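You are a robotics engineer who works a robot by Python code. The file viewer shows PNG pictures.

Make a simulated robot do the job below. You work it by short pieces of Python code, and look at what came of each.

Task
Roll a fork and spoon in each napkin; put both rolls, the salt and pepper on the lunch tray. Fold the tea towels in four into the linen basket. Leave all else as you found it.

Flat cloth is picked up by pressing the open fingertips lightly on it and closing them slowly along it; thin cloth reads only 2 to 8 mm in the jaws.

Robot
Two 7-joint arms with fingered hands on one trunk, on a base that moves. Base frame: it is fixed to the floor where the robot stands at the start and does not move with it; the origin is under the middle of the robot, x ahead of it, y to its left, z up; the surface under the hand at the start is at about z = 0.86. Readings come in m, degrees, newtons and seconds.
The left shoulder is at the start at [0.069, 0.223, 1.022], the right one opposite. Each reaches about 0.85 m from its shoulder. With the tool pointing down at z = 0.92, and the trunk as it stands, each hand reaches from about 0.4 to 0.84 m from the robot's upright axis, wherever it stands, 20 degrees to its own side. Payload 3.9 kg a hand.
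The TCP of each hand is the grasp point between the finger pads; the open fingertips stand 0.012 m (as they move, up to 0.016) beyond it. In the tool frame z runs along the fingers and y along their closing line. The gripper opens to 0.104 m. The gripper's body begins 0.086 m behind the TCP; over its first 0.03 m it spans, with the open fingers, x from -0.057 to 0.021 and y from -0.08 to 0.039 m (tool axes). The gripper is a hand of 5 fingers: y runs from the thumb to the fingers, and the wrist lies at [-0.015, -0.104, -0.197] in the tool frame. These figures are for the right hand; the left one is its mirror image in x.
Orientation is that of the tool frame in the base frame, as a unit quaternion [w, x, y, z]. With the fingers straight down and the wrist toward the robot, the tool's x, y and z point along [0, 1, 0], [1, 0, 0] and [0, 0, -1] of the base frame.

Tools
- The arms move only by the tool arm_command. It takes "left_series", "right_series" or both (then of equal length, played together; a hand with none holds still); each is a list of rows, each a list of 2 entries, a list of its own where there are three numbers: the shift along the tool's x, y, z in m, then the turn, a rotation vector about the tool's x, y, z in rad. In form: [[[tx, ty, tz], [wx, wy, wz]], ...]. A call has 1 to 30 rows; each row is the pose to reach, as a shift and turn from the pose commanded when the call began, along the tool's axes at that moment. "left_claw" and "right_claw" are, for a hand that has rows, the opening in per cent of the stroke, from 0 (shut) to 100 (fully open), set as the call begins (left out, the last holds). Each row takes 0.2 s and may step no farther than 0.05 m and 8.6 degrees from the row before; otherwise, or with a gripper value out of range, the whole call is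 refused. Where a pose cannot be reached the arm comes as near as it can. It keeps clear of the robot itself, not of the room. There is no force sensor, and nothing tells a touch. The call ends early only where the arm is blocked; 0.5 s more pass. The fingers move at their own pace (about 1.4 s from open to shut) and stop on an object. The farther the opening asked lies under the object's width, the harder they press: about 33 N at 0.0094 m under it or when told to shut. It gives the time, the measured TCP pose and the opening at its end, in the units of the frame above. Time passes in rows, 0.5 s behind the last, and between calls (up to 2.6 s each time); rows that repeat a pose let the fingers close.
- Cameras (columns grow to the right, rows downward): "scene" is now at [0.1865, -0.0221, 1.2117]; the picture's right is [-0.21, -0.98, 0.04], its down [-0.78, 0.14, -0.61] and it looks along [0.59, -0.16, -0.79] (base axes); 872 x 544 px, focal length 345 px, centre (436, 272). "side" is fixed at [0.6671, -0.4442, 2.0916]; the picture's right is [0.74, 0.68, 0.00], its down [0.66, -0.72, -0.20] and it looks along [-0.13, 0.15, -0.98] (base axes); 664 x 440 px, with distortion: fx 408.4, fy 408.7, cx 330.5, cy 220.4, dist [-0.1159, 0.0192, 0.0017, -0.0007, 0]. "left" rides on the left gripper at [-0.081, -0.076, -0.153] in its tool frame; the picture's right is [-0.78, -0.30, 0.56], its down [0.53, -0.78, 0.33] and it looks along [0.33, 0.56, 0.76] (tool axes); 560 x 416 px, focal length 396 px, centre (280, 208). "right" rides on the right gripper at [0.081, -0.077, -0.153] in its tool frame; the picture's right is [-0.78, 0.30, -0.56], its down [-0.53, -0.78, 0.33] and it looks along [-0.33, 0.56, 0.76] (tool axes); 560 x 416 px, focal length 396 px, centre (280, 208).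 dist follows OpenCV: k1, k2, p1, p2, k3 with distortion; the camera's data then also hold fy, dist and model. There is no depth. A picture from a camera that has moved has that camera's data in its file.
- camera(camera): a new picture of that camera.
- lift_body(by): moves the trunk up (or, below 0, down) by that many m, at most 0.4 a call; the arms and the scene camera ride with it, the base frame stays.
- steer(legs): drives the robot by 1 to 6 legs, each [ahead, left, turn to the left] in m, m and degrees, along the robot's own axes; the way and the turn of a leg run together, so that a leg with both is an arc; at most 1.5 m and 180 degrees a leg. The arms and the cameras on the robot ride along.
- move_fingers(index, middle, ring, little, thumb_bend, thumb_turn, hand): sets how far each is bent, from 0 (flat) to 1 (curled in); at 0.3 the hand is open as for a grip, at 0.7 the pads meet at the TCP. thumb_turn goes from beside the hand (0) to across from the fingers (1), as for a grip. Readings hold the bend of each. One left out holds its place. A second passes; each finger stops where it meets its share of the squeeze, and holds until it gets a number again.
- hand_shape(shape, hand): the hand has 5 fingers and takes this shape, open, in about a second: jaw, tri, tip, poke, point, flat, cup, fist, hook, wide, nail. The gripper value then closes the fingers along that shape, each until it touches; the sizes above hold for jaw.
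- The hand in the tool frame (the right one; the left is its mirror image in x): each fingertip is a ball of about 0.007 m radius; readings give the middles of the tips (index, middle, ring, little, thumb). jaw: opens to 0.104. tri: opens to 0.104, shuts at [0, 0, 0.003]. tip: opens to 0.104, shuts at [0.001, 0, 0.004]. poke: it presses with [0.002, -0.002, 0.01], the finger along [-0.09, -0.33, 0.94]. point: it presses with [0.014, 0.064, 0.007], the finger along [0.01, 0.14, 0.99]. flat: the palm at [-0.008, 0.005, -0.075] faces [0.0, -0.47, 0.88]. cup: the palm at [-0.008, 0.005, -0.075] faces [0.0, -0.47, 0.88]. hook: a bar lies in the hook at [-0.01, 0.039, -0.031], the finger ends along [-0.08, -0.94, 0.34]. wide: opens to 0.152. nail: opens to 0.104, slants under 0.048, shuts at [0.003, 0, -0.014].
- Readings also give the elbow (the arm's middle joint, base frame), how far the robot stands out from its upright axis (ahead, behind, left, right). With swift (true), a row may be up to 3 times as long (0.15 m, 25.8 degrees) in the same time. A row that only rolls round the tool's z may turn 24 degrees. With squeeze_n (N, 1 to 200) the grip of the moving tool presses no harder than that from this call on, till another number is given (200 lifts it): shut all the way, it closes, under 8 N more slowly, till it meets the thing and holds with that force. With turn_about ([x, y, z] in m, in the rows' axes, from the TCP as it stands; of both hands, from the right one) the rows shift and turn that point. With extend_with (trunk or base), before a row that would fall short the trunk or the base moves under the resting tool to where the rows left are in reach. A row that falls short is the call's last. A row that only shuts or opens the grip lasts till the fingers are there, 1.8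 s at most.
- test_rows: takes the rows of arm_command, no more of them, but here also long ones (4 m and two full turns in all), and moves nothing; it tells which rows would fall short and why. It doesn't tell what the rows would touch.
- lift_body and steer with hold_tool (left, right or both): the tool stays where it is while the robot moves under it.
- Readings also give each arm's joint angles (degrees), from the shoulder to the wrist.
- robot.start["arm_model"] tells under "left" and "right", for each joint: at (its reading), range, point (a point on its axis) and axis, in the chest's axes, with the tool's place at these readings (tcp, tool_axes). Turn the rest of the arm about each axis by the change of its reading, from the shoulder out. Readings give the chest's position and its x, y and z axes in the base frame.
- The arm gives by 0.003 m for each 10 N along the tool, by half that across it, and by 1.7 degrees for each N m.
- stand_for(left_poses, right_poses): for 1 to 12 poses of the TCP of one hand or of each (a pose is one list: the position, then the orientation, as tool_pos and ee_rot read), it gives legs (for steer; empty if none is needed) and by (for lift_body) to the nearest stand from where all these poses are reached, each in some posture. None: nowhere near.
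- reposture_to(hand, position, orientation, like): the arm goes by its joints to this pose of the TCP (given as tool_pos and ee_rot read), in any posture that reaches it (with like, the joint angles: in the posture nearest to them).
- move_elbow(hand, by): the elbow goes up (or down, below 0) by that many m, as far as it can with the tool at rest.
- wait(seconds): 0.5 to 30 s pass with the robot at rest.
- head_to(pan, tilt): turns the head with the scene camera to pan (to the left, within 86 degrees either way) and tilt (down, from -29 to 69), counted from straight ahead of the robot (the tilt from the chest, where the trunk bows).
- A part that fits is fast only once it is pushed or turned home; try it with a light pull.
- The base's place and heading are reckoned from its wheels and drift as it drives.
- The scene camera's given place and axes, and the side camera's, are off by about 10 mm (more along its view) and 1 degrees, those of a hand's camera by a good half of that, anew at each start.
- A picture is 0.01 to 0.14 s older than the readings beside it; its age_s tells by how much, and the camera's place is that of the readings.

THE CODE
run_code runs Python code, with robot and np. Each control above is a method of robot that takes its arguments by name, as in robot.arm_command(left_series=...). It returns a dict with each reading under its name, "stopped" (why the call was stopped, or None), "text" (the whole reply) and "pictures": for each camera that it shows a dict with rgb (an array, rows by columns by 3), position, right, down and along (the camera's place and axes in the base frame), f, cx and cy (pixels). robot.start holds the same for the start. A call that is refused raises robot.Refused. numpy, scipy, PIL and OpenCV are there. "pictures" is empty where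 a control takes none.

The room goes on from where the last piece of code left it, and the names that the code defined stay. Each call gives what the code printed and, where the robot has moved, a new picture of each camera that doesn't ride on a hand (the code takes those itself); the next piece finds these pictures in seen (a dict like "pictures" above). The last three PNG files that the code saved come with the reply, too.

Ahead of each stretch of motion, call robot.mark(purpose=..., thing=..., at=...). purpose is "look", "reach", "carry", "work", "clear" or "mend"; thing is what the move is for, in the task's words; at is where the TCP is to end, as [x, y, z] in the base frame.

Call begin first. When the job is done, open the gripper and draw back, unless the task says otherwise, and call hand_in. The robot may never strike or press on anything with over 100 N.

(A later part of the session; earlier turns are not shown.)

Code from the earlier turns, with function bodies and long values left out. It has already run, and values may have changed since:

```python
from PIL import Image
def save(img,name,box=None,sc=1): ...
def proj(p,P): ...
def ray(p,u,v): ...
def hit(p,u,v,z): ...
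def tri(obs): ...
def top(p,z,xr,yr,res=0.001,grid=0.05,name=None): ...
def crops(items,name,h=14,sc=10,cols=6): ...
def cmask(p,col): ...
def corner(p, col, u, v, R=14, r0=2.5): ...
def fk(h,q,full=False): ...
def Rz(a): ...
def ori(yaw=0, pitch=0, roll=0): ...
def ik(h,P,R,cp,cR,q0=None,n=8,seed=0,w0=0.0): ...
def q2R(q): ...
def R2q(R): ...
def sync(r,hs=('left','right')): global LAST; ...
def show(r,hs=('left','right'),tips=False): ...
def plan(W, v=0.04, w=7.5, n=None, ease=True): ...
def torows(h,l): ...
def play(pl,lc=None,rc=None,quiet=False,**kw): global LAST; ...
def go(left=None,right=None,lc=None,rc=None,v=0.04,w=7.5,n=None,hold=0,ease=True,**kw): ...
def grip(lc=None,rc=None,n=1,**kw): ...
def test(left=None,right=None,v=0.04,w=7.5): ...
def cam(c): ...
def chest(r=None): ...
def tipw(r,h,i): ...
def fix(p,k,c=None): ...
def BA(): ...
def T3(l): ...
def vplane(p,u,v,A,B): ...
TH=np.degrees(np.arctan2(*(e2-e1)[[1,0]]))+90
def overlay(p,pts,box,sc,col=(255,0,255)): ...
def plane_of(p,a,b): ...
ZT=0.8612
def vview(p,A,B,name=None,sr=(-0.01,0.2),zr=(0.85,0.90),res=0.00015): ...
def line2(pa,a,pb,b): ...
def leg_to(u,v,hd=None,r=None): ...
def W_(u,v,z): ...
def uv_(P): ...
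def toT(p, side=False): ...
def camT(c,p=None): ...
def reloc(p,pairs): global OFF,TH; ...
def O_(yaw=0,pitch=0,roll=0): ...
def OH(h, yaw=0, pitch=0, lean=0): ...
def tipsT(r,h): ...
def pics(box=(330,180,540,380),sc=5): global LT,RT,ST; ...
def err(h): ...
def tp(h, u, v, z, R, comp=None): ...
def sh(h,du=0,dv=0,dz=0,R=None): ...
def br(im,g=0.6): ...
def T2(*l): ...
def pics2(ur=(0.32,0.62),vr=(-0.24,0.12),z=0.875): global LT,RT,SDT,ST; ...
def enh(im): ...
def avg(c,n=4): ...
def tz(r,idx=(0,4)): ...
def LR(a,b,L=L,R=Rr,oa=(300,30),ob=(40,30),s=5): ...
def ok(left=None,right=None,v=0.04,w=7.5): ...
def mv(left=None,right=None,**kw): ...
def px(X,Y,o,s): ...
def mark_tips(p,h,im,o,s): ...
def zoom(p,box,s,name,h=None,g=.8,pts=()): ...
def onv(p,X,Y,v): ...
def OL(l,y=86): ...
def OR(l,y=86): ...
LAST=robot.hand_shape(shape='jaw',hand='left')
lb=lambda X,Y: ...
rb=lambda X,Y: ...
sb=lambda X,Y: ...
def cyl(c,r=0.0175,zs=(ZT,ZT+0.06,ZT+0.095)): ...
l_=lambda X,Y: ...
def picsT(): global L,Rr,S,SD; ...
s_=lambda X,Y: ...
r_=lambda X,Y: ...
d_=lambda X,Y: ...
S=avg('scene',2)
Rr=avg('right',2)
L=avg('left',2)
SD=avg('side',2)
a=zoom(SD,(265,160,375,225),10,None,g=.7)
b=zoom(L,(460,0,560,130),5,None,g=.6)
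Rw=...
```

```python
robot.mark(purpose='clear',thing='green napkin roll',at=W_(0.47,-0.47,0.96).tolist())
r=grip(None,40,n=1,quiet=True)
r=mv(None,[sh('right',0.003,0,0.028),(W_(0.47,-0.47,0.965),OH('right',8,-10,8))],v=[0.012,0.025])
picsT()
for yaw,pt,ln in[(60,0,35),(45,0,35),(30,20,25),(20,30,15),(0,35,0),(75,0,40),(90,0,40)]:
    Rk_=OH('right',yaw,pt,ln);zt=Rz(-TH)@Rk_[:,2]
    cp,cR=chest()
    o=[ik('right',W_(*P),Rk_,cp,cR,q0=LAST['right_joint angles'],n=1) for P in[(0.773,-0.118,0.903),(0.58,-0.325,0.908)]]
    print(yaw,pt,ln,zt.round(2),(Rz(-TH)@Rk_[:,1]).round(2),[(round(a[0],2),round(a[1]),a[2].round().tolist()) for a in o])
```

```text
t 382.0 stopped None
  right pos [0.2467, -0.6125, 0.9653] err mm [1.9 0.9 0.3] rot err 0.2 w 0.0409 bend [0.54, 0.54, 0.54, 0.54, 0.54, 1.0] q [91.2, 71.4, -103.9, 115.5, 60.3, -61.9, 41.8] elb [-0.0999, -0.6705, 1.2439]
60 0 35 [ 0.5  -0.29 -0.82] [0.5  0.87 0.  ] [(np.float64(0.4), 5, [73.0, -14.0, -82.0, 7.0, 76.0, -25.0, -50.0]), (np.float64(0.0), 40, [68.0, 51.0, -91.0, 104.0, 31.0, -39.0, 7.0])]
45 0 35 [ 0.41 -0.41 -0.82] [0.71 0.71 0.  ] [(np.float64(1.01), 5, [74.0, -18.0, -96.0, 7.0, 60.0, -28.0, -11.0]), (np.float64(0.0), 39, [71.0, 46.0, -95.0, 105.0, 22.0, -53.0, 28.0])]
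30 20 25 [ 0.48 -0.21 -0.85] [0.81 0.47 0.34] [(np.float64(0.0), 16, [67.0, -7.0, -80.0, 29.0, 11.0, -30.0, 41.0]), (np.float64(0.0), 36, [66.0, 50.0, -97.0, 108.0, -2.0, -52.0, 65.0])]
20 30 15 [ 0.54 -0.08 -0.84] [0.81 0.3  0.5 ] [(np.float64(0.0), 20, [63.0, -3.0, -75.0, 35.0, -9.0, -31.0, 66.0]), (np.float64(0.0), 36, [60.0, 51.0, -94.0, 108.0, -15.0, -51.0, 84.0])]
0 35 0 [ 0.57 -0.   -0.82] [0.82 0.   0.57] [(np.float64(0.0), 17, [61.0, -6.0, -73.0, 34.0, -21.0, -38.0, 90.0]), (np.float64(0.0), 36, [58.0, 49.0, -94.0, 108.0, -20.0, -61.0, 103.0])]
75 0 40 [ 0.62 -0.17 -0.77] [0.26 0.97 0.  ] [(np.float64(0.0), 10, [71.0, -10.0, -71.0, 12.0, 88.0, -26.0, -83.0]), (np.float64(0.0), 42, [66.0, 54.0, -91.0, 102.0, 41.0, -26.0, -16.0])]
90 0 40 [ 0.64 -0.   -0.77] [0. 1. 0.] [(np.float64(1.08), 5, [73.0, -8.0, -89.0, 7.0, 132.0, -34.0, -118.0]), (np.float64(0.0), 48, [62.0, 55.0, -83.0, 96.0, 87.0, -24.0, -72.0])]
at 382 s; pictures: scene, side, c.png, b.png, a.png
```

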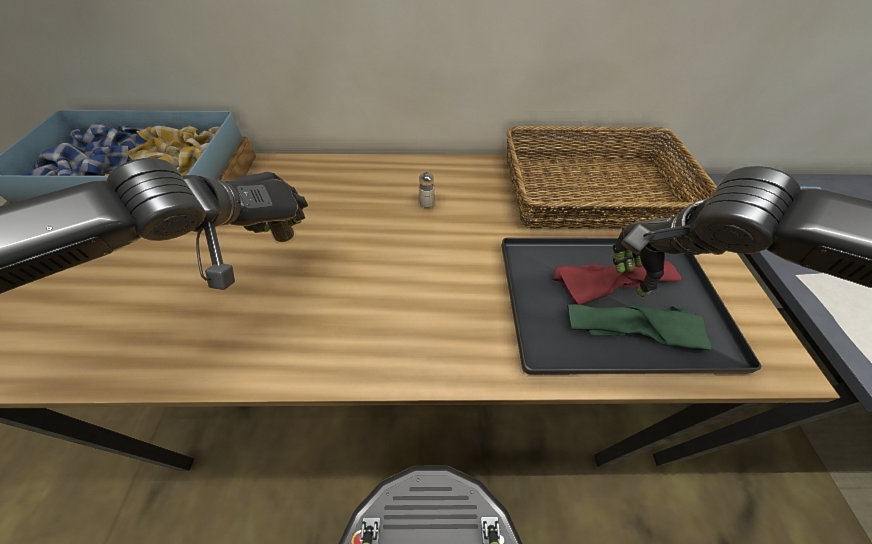

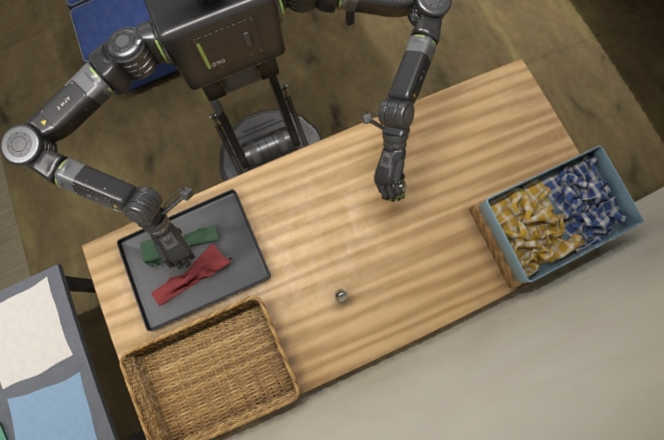

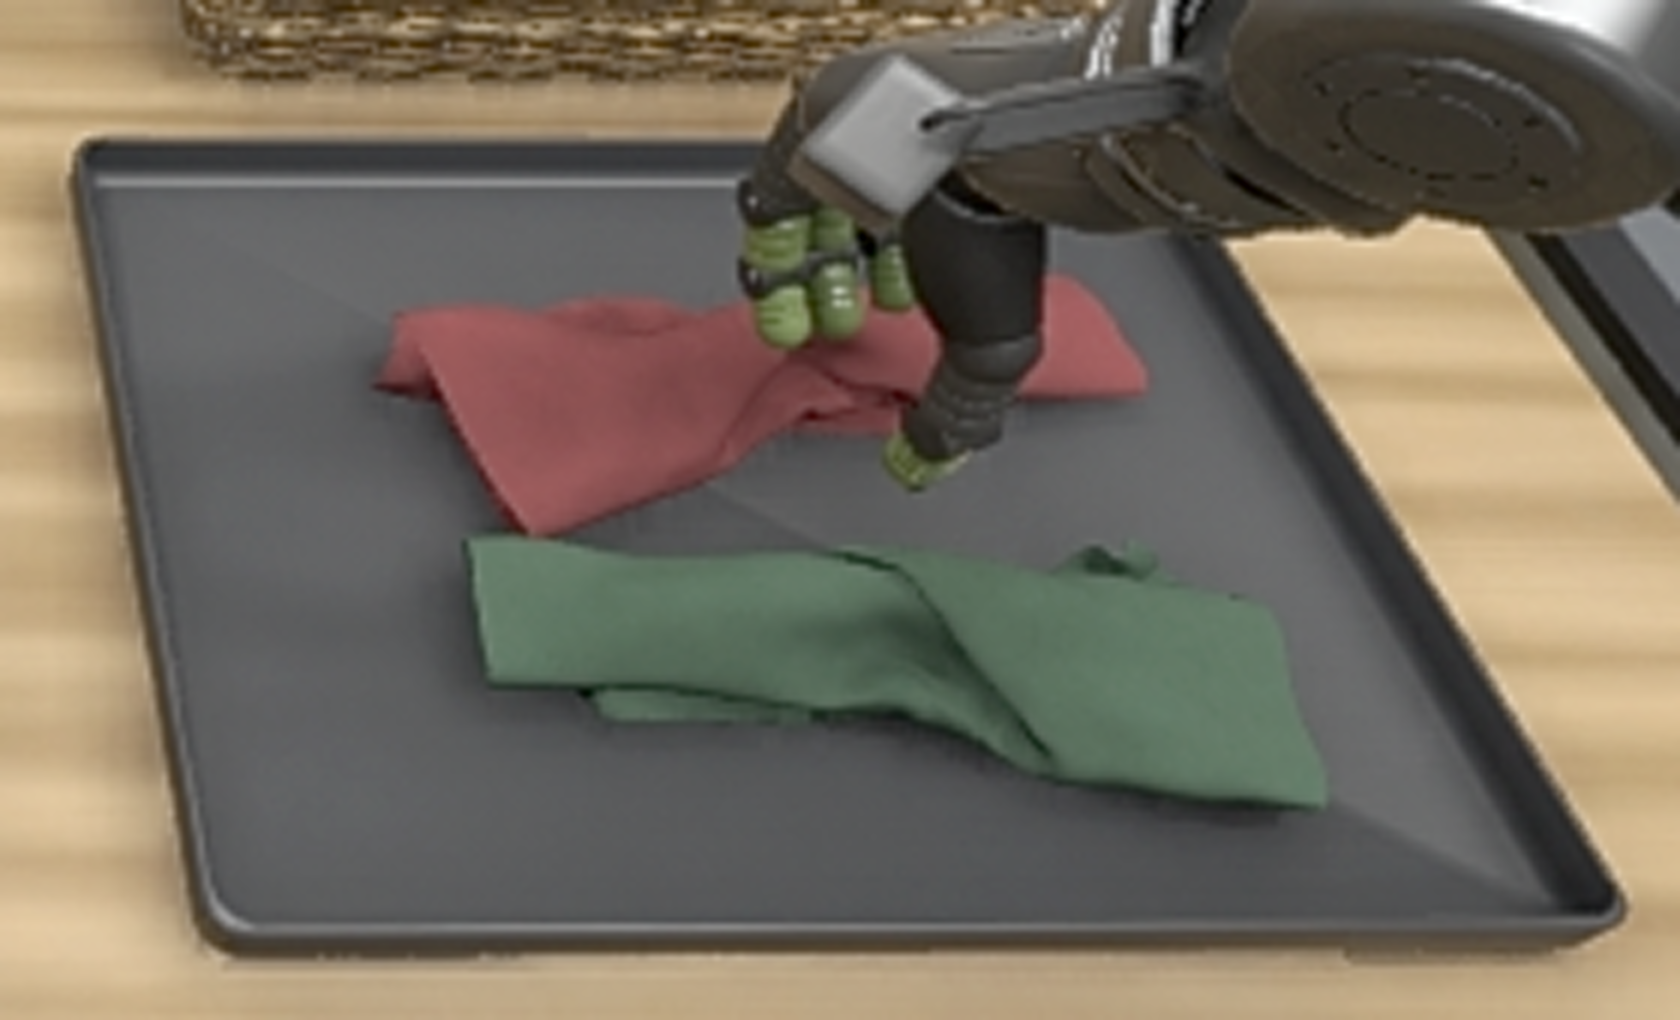

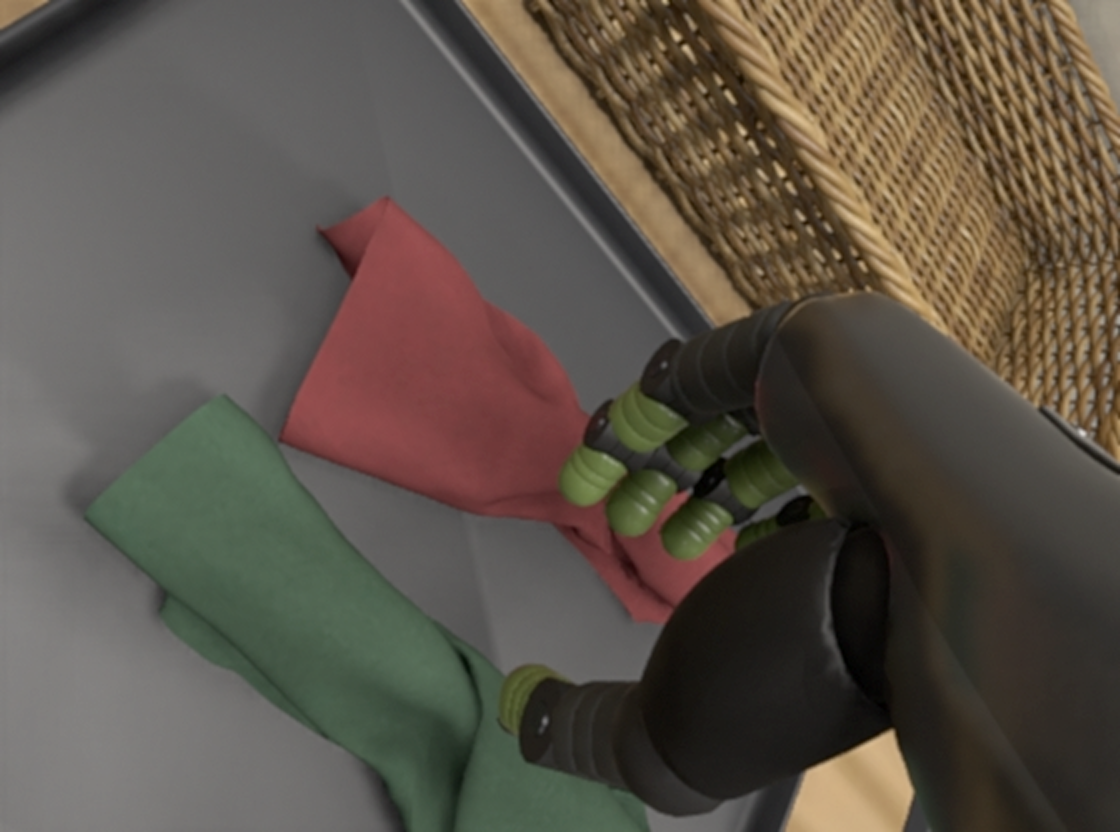

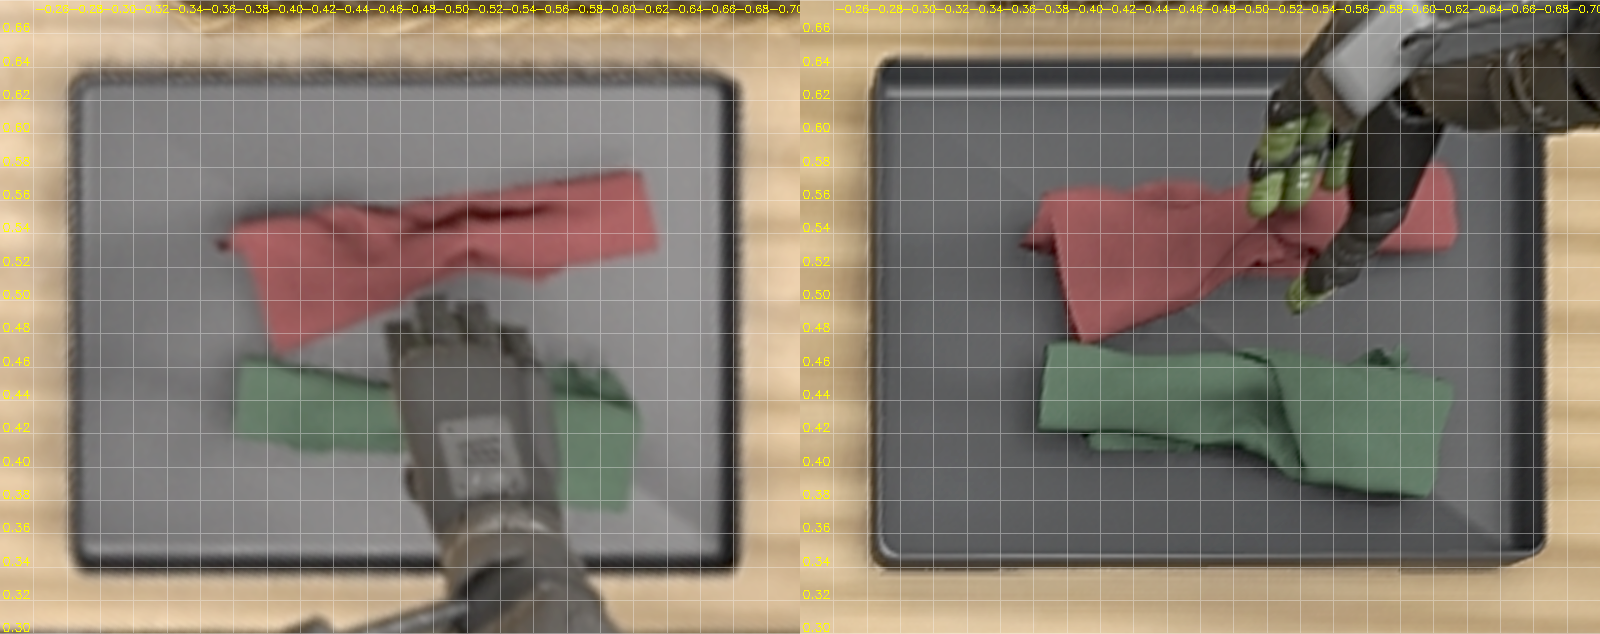

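```python
cp,cR=chest()
for yaw,pt,ln in[(20,0,0),(30,0,0),(30,0,10),(45,0,0),(45,0,15),(60,0,15),(60,0,25),(30,5,10),(40,5,15)]:
    Rk_=OH('right',yaw,pt,ln);zt=Rz(-TH)@Rk_[:,2]
    o=[ik('right',W_(*P),Rk_,cp,cR,q0=LAST['right_joint angles'],n=1) for P in[(0.773,-0.118,0.908),(0.59,-0.325,0.912)]]
    print(yaw,pt,ln,zt.round(2),(Rz(-TH)@Rk_[:,1]).round(2),[(round(float(a[0]),2),round(a[1]),a[2].round().tolist()) for a in o])
for yaw,pt,ln in[(60,0,35),(75,0,35),(90,0,35),(45,0,35)]:
    Rk_=OH('left',yaw,pt,ln);zt=Rz(-TH)@Rk_[:,2]
    o=[ik('left',W_(*P),Rk_,cp,cR,q0=LAST['left_joint angles'],n=1) for P in[(0.50,-0.325,0.909),(0.40,-0.325,0.909)]]
    print('L',yaw,pt,ln,zt.round(2),(Rz(-TH)@Rk_[:,1]).round(2),[(round(float(a[0]),2),round(a[1]),a[2].round().tolist()) for a in o])
```

```text
20 0 0 [ 0.  0. -1.] [0.94 0.34 0.  ] [(2.87, 5, [76.0, -13.0, -84.0, 7.0, 78.0, -36.0, 2.0]), (0.0, 51, [75.0, 47.0, -93.0, 93.0, 56.0, -45.0, 39.0])]
30 0 0 [ 0.  0. -1.] [0.87 0.5  0.  ] [(3.25, 5, [75.0, -12.0, -68.0, 7.0, 72.0, -37.0, -16.0]), (0.0, 54, [67.0, 47.0, -81.0, 90.0, 64.0, -47.0, 18.0])]
30 0 10 [ 0.09 -0.15 -0.98] [0.87 0.5  0.  ] [(2.7, 5, [76.0, -14.0, -91.0, 7.0, 80.0, -34.0, -8.0]), (0.0, 49, [76.0, 46.0, -94.0, 95.0, 51.0, -47.0, 31.0])]
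45 0 0 [ 0.  0. -1.] [0.71 0.71 0.  ] [(4.23, 5, [76.0, -10.0, -82.0, 7.0, 100.0, -38.0, -39.0]), (0.0, 58, [73.0, 47.0, -89.0, 84.0, 85.0, -41.0, -10.0])]
45 0 15 [ 0.18 -0.18 -0.97] [0.71 0.71 0.  ] [(2.5, 5, [75.0, -13.0, -67.0, 7.0, 67.0, -35.0, -33.0]), (0.0, 50, [76.0, 47.0, -95.0, 94.0, 57.0, -41.0, 11.0])]
60 0 15 [ 0.22 -0.13 -0.97] [0.5  0.87 0.  ] [(3.11, 5, [76.0, -11.0, -85.0, 7.0, 102.0, -36.0, -58.0]), (0.0, 52, [77.0, 48.0, -95.0, 90.0, 78.0, -36.0, -20.0])]
60 0 25 [ 0.37 -0.21 -0.91] [0.5  0.87 0.  ] [(1.6, 5, [75.0, -13.0, -89.0, 7.0, 96.0, -31.0, -56.0]), (0.0, 47, [67.0, 49.0, -84.0, 97.0, 54.0, -39.0, -10.0])]
30 5 10 [ 0.16 -0.11 -0.98] [0.86 0.5  0.09] [(1.68, 5, [74.0, -14.0, -71.0, 7.0, 62.0, -32.0, -9.0]), (0.0, 47, [73.0, 48.0, -93.0, 97.0, 44.0, -43.0, 36.0])]
40 5 15 [ 0.23 -0.14 -0.96] [0.76 0.64 0.09] [(1.49, 5, [74.0, -13.0, -70.0, 7.0, 66.0, -31.0, -25.0]), (0.0, 47, [74.0, 49.0, -94.0, 97.0, 45.0, -39.0, 25.0])]
L 60 0 35 [ 0.5   0.29 -0.82] [ 0.5  -0.87  0.  ] [(0.0, 13, [59.0, -10.0, -86.0, 78.0, 12.0, -72.0, 21.0]), (0.0, 13, [54.0, -10.0, -92.0, 94.0, 7.0, -87.0, 29.0])]
L 75 0 35 [ 0.55  0.15 -0.82] [ 0.26 -0.97  0.  ] [(0.0, 19, [58.0, -4.0, -84.0, 83.0, 18.0, -61.0, 6.0]), (0.0, 19, [49.0, -4.0, -86.0, 99.0, 7.0, -76.0, 11.0])]
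L 90 0 35 [ 0.57  0.   -0.82] [ 0. -1.  0.] [(0.0, 23, [58.0, 0.0, -82.0, 84.0, 30.0, -51.0, -13.0]), (0.0, 24, [52.0, 1.0, -86.0, 101.0, 18.0, -64.0, -1.0])]
L 45 0 35 [ 0.41  0.41 -0.82] [ 0.71 -0.71  0.  ] [(0.0, 6, [60.0, -17.0, -88.0, 70.0, 10.0, -82.0, 33.0]), (0.0, 6, [51.0, -17.0, -90.0, 86.0, 2.0, -97.0, 36.0])]
at 382 s; pictures: none, as the robot has not moved
```

```python
for yaw,pt,ln in[(65,0,45),(70,0,45),(60,4,45),(70,0,50),(65,5,42)]:
    Rk_=OH('right',yaw,pt,ln);zt=Rz(-TH)@Rk_[:,2]
    o=[ik('right',W_(*P),Rk_,cp,cR,q0=LAST['right_joint angles'],n=1) for P in[(0.769,-0.116,0.905),(0.59,-0.325,0.912)]]
    print(yaw,pt,ln,zt.round(2),(Rz(-TH)@Rk_[:,1]).round(2),[(round(float(a[0]),2),round(a[1]),a[2].round().tolist()) for a in o])
a=zoom(L,(200,0,320,90),7,None,pts=cyl((0.773,-0.118),0.019,(ZT,ZT+0.06)));b=zoom(S,(395,160,465,223),10,None,pts=cyl((0.773,-0.118),0.019,(ZT,ZT+0.06)))
Image.fromarray(np.hstack([a,b])).save('a.png')
Rs=OH('right',68,0,45);zt=Rz(-TH)@Rs[:,2];hd=zt*[1,1,0];hd/=np.linalg.norm(hd)
Gs=np.array([0.773,-0.118,0.904])-hd*0.004
Ws=[(W_(0.55,-0.30,0.99),OH('right',40,0,28)),(W_(*(Gs-zt*0.10)),Rs),(W_(*(Gs-zt*0.045)),Rs),(W_(*Gs),Rs)]
test(right=Ws)
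```

```text
65 0 45 [ 0.64 -0.3  -0.71] [0.42 0.91 0.  ] [(0.0, 19, [68.0, -4.0, -78.0, 30.0, 41.0, -25.0, -28.0]), (0.0, 40, [59.0, 51.0, -83.0, 104.0, 19.0, -38.0, 2.0])]
70 0 45 [ 0.66 -0.24 -0.71] [0.34 0.94 0.  ] [(0.0, 20, [70.0, -3.0, -83.0, 31.0, 56.0, -22.0, -39.0]), (0.0, 41, [67.0, 52.0, -93.0, 103.0, 21.0, -30.0, 3.0])]
60 4 45 [ 0.64 -0.31 -0.71] [0.5  0.86 0.07] [(0.0, 19, [69.0, -4.0, -86.0, 33.0, 31.0, -24.0, -5.0]), (0.0, 39, [55.0, 50.0, -79.0, 105.0, 11.0, -40.0, 11.0])]
70 0 50 [ 0.72 -0.26 -0.64] [0.34 0.94 0.  ] [(0.0, 22, [67.0, -1.0, -79.0, 35.0, 37.0, -21.0, -28.0]), (0.0, 39, [65.0, 53.0, -93.0, 105.0, 8.0, -31.0, 10.0])]
65 5 42 [ 0.63 -0.22 -0.74] [0.42 0.9  0.09] [(0.0, 21, [70.0, -2.0, -88.0, 32.0, 52.0, -20.0, -23.0]), (0.0, 40, [60.0, 53.0, -84.0, 104.0, 19.0, -31.0, 7.0])]
every row is in reach
right fingertips at the last pose, as now bent (base frame): [[0.679, -0.386, 0.897], [0.687, -0.394, 0.909], [0.694, -0.4, 0.924], [0.696, -0.4, 0.942], [0.641, -0.428, 0.902]]
at 382 s; pictures: scene, side, a.png
```

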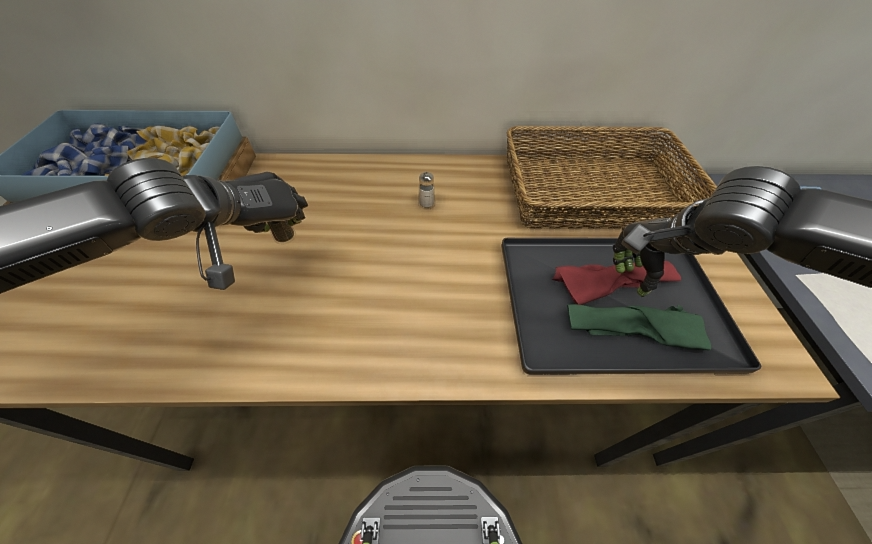

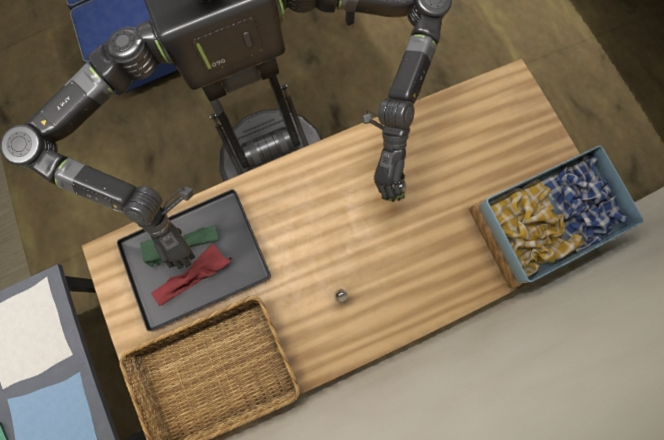

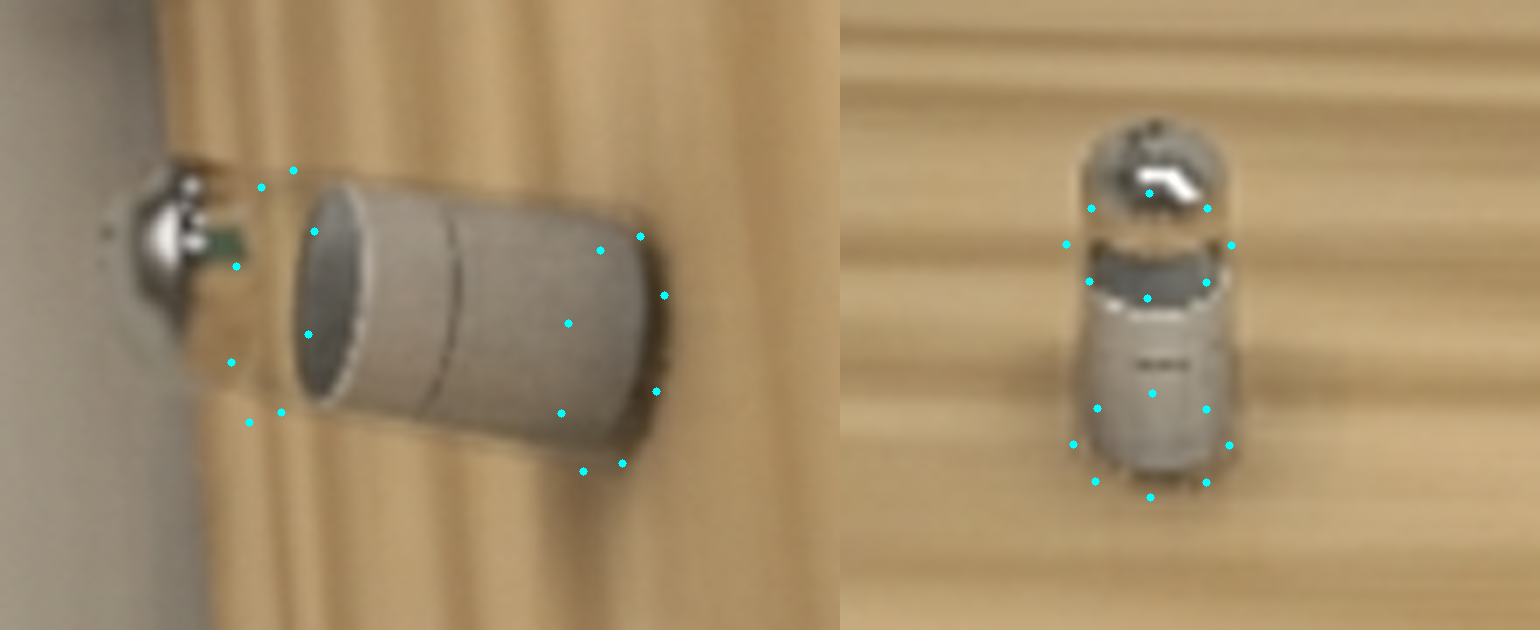

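```python
Gs=np.array([0.774,-0.121,0.904])-hd*0.005
Ws=[(W_(0.55,-0.30,0.99),OH('right',40,0,28)),(W_(*(Gs-zt*0.10)),Rs),(W_(*(Gs-zt*0.045)),Rs),(W_(*Gs),Rs)]
robot.mark(purpose='reach',thing='salt',at=W_(*Gs).tolist())
r=mv(None,Ws,rc=78,v=[0.04,0.04,0.022,0.014])
print(np.array([uv_(tipw(LAST,'right',i)) for i in range(5)]).round(4))
S=avg('scene',2);Rr=avg('right',2);L=avg('left',1)
zoom(Rr,(110,150,390,400),4,'a.png','right',pts=cyl((0.774,-0.121),0.019,(ZT,)));zoom(S,(380,150,480,230),10,'b.png','right')
```

```text
t 386.8 stopped None
  right pos [0.6585, -0.4105, 0.9028] err mm [ 0.1 -1.2 -1.2] rot err 0.3 w 0.0831 bend [0.39, 0.39, 0.39, 0.42, 0.38, 0.98] q [77.8, -3.7, -115.5, 31.7, 66.8, -14.4, -16.1] elb [0.2137, -0.4295, 1.1697]
[[ 0.7859 -0.0756  0.8951]
 [ 0.7974 -0.0793  0.9068]
 [ 0.8063 -0.0829  0.9224]
 [ 0.8047 -0.0853  0.9427]
 [ 0.7537 -0.1667  0.9002]]
at 387 s; pictures: scene, side, a.png, b.png
```

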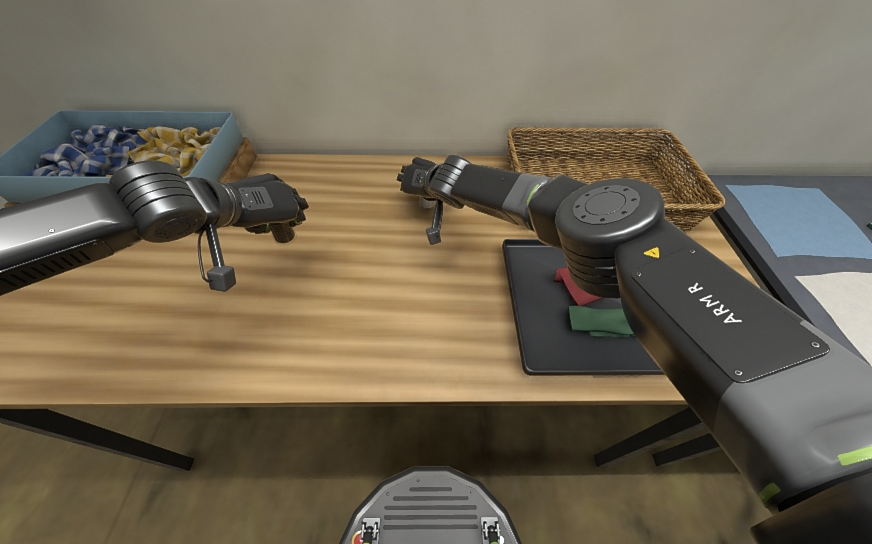

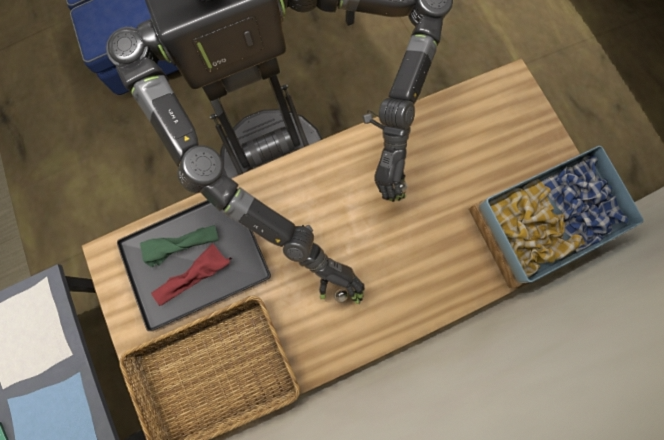

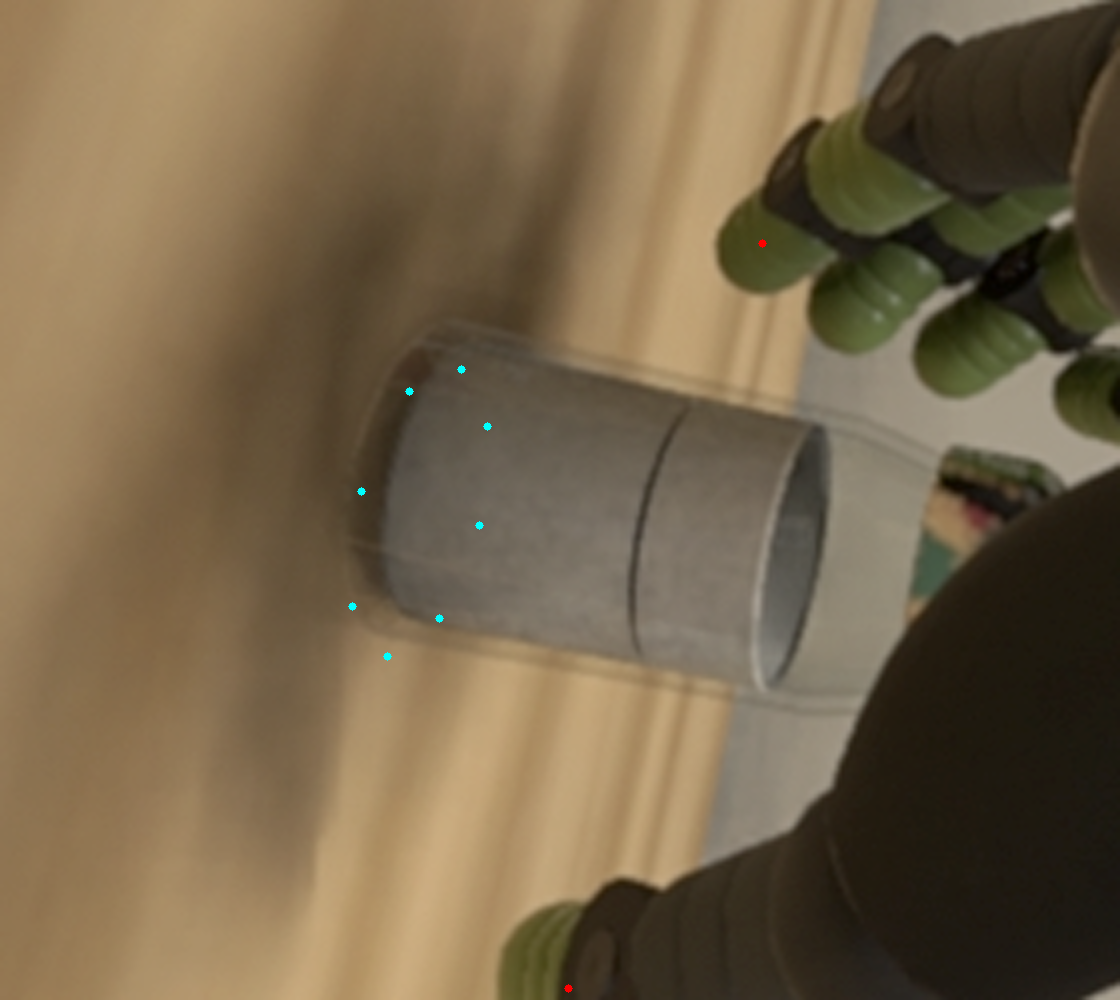

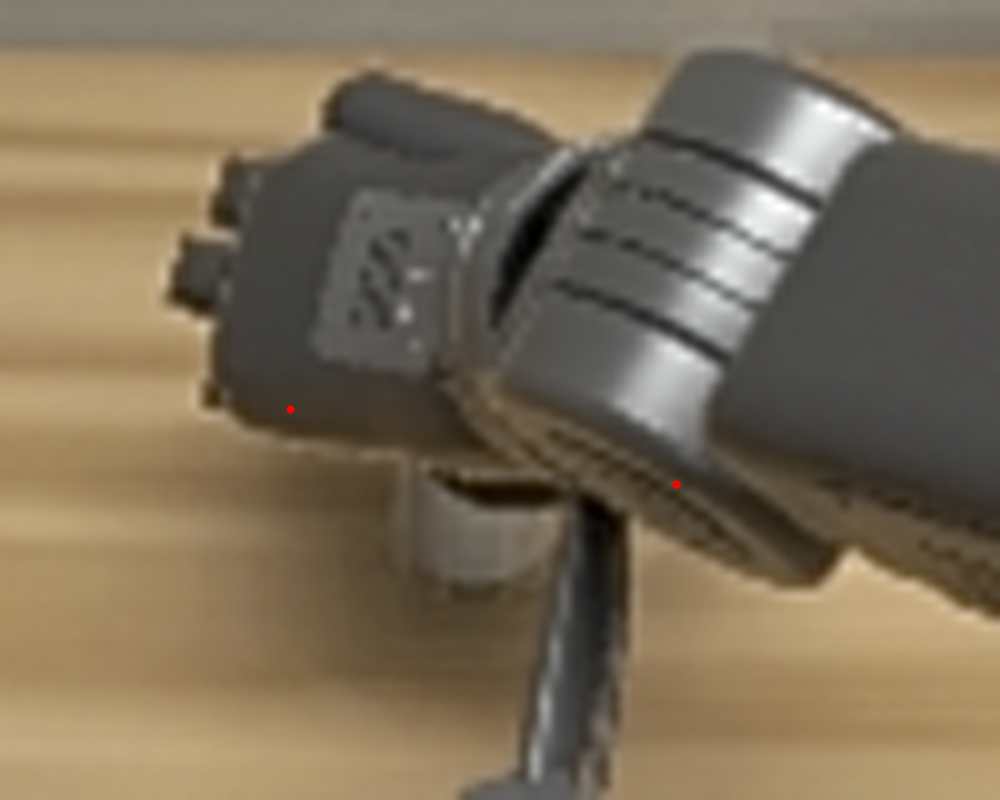

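```python
r=grip(None,0,n=1,squeeze_n=10);print(LAST['right_fingertips'],uv_(LAST['right_tool_pos']))
zS=uv_(LAST['right_tool_pos'])[2]
robot.mark(purpose='carry',thing='salt',at=W_(0.582,-0.333,0.909).tolist())
r=mv(None,[sh('right',-0.006,0,0.03),(W_(0.70,-0.16,0.965),Rs),(W_(0.595,-0.29,0.962),Rs),(W_(0.581,-0.334,0.925),Rs)],v=[0.012,0.03,0.03,0.02])
S=avg('scene',2);Rr=avg('right',2);SD=avg('side',2)
zoom(Rr,(0,60,400,416),3,'b.png','right');zoom(S,(460,190,640,340),6,'c.png')
top(SD,0.90,(0.30,0.68),(-0.72,-0.2),res=0.0006,grid=0.02,name='a.png')
```

```text
t 390.4 stopped None
  right pos [0.6589, -0.4082, 0.9042] err mm [0.5 1.1 0.2] rot err 0.3 w 0.0318 bend [0.56, 0.59, 0.62, 0.62, 0.57, 1.0] q [78.1, -3.4, -115.6, 32.6, 65.3, -14.6, -14.5] elb [0.2153, -0.4332, 1.1735]
[[0.0064, 0.0253, 0.0037], [-0.0114, 0.0206, 0.0054], [-0.0267, 0.0168, -0.0002], [-0.0427, 0.0191, -0.0115], [0.001, -0.0249, 0.0031]] [ 0.76939792 -0.1178898   0.9042    ]
t 394.4 stopped None
  right pos [0.4009, -0.5322, 0.9263] err mm [0.4 0.1 1.3] rot err 0.2 w 0.03 bend [0.56, 0.59, 0.63, 0.62, 0.58, 1.0] q [75.8, 53.8, -103.8, 107.0, 14.8, -31.7, 15.2] elb [-0.0058, -0.6552, 1.1935]
at 394 s; pictures: scene, side, b.png, c.png, a.png
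```

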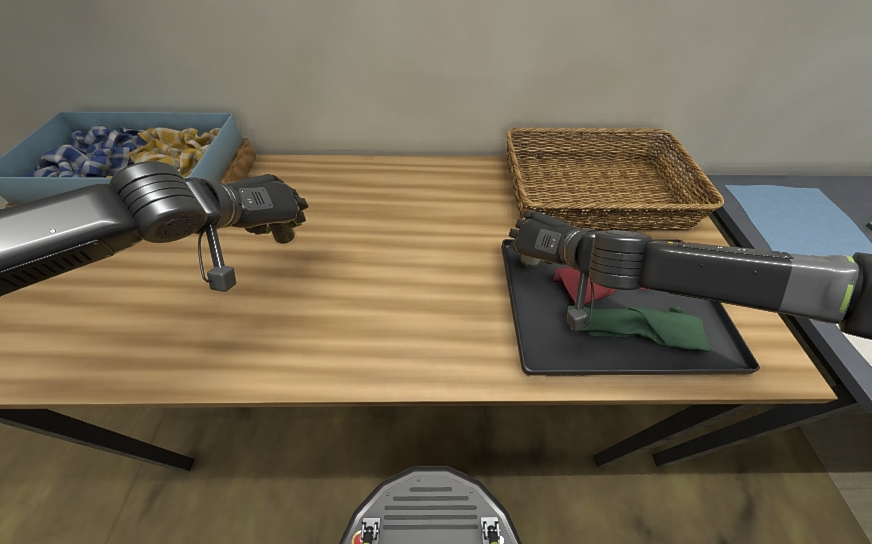

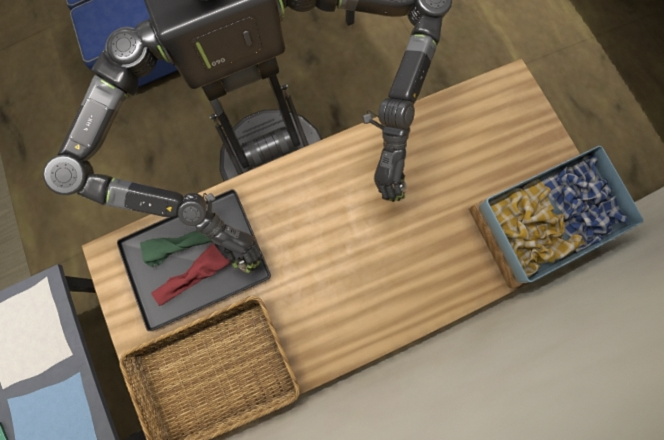

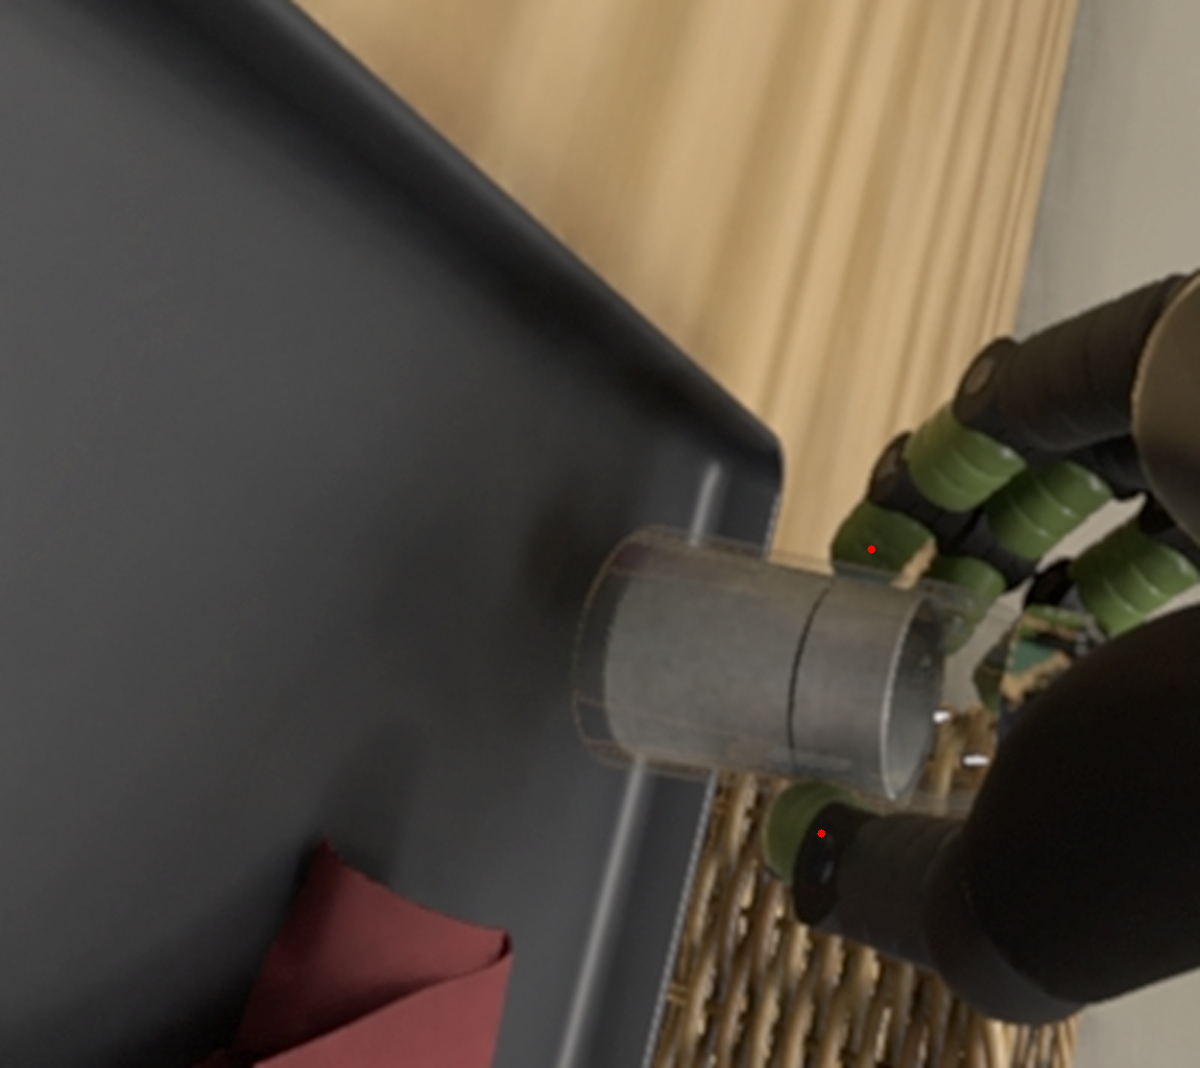

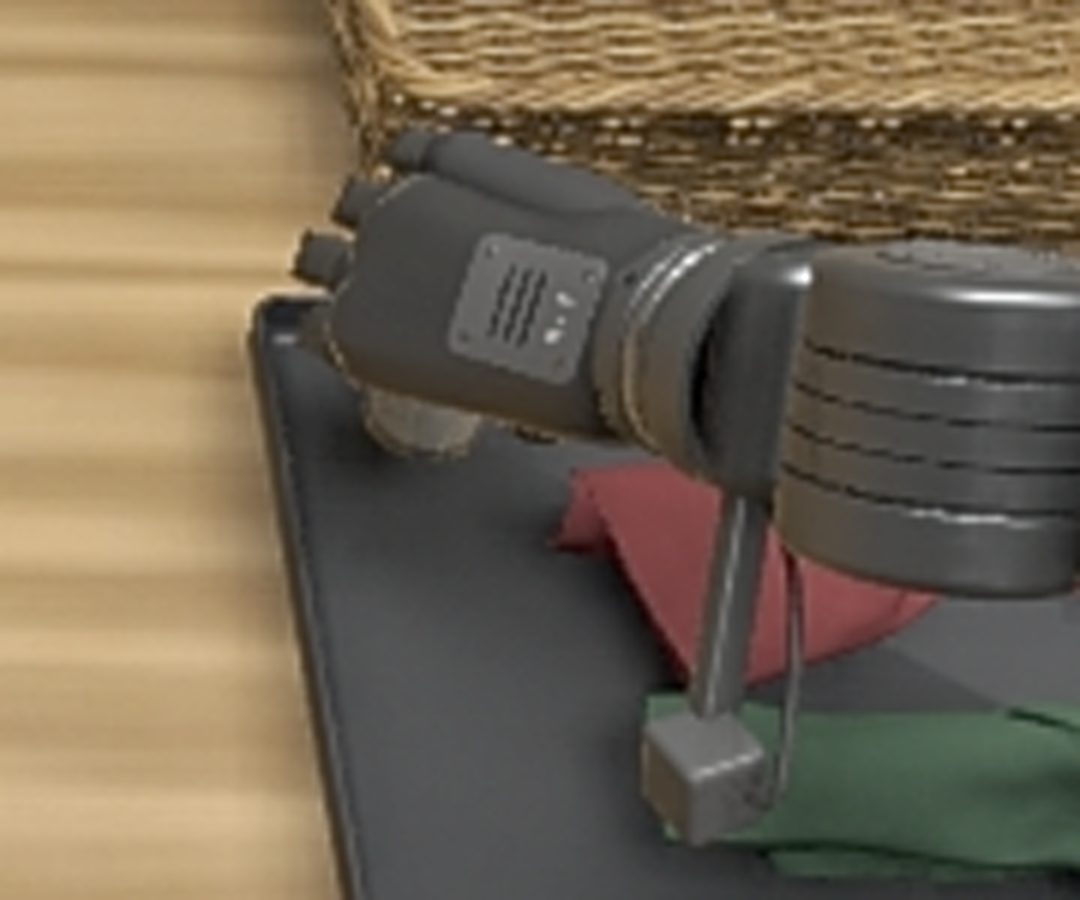

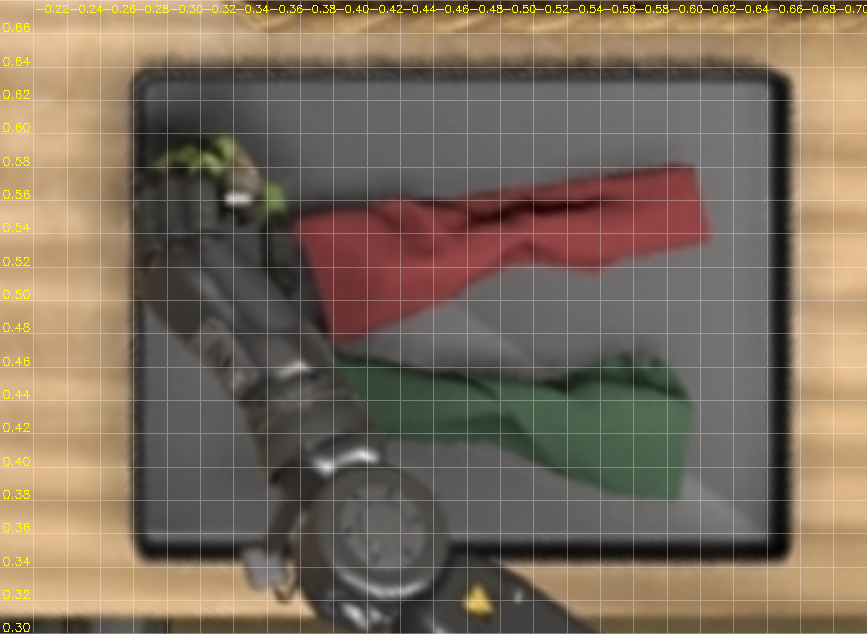

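```python
r=mv(None,[(W_(0.579,-0.334,0.9068),Rs)],v=0.007,quiet=True);print(uv_(LAST['right_tool_pos']))
robot.mark(purpose='clear',thing='salt',at=W_(0.46,-0.52,1.06).tolist())
r=grip(None,66,n=1,quiet=True)
r=mv(None,[sh('right',*(-zt*0.055))],v=0.018,quiet=True)
Rk2=OH('left',72,0,35)
robot.mark(purpose='carry',thing='pepper',at=W_(0.488,-0.326,0.909).tolist())
r=mv([(W_(0.54,0.02,0.985),OH('left',64,0,35)),(W_(0.495,-0.26,0.965),Rk2),(W_(0.488,-0.324,0.928),Rk2)],
     [(W_(0.49,-0.37,1.02),OH('right',55,0,32)),(W_(0.47,-0.53,1.07),OH('right',35,0,12)),(W_(0.47,-0.54,1.075),OH('right',33,0,10))],v=[0.03,0.032,0.02])
S=avg('scene',2);L=avg('left',2);SD=avg('side',2)
zoom(L,(160,60,560,416),3,'b.png','left');zoom(S,(440,190,640,360),6,'c.png')
top(SD,0.90,(0.30,0.68),(-0.72,-0.2),res=0.0006,grid=0.02,name='a.png')
```

```text
[ 0.58023195 -0.33136065  0.9072    ]
t 403.6 stopped None
  left pos [0.3179, -0.4847, 0.9281] err mm [-1.1  1.7  0.1] rot err 0.2 w 0.0282 bend [0.61, 0.59, 0.64, 0.64, 0.57, 1.0] q [64.6, -3.7, -90.6, 87.5, 20.3, -65.0, 17.4] elb [0.3378, -0.0869, 1.1039]
  right pos [0.2181, -0.6767, 1.0766] err mm [1.  1.  1.6] rot err 0.3 w 0.0694 bend [0.44, 0.44, 0.44, 0.45, 0.43, 0.99] q [99.7, 87.8, -95.0, 111.7, 88.6, -56.0, -11.6] elb [-0.1925, -0.6556, 1.2543]
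at 404 s; pictures: scene, side, b.png, c.png, a.png
```

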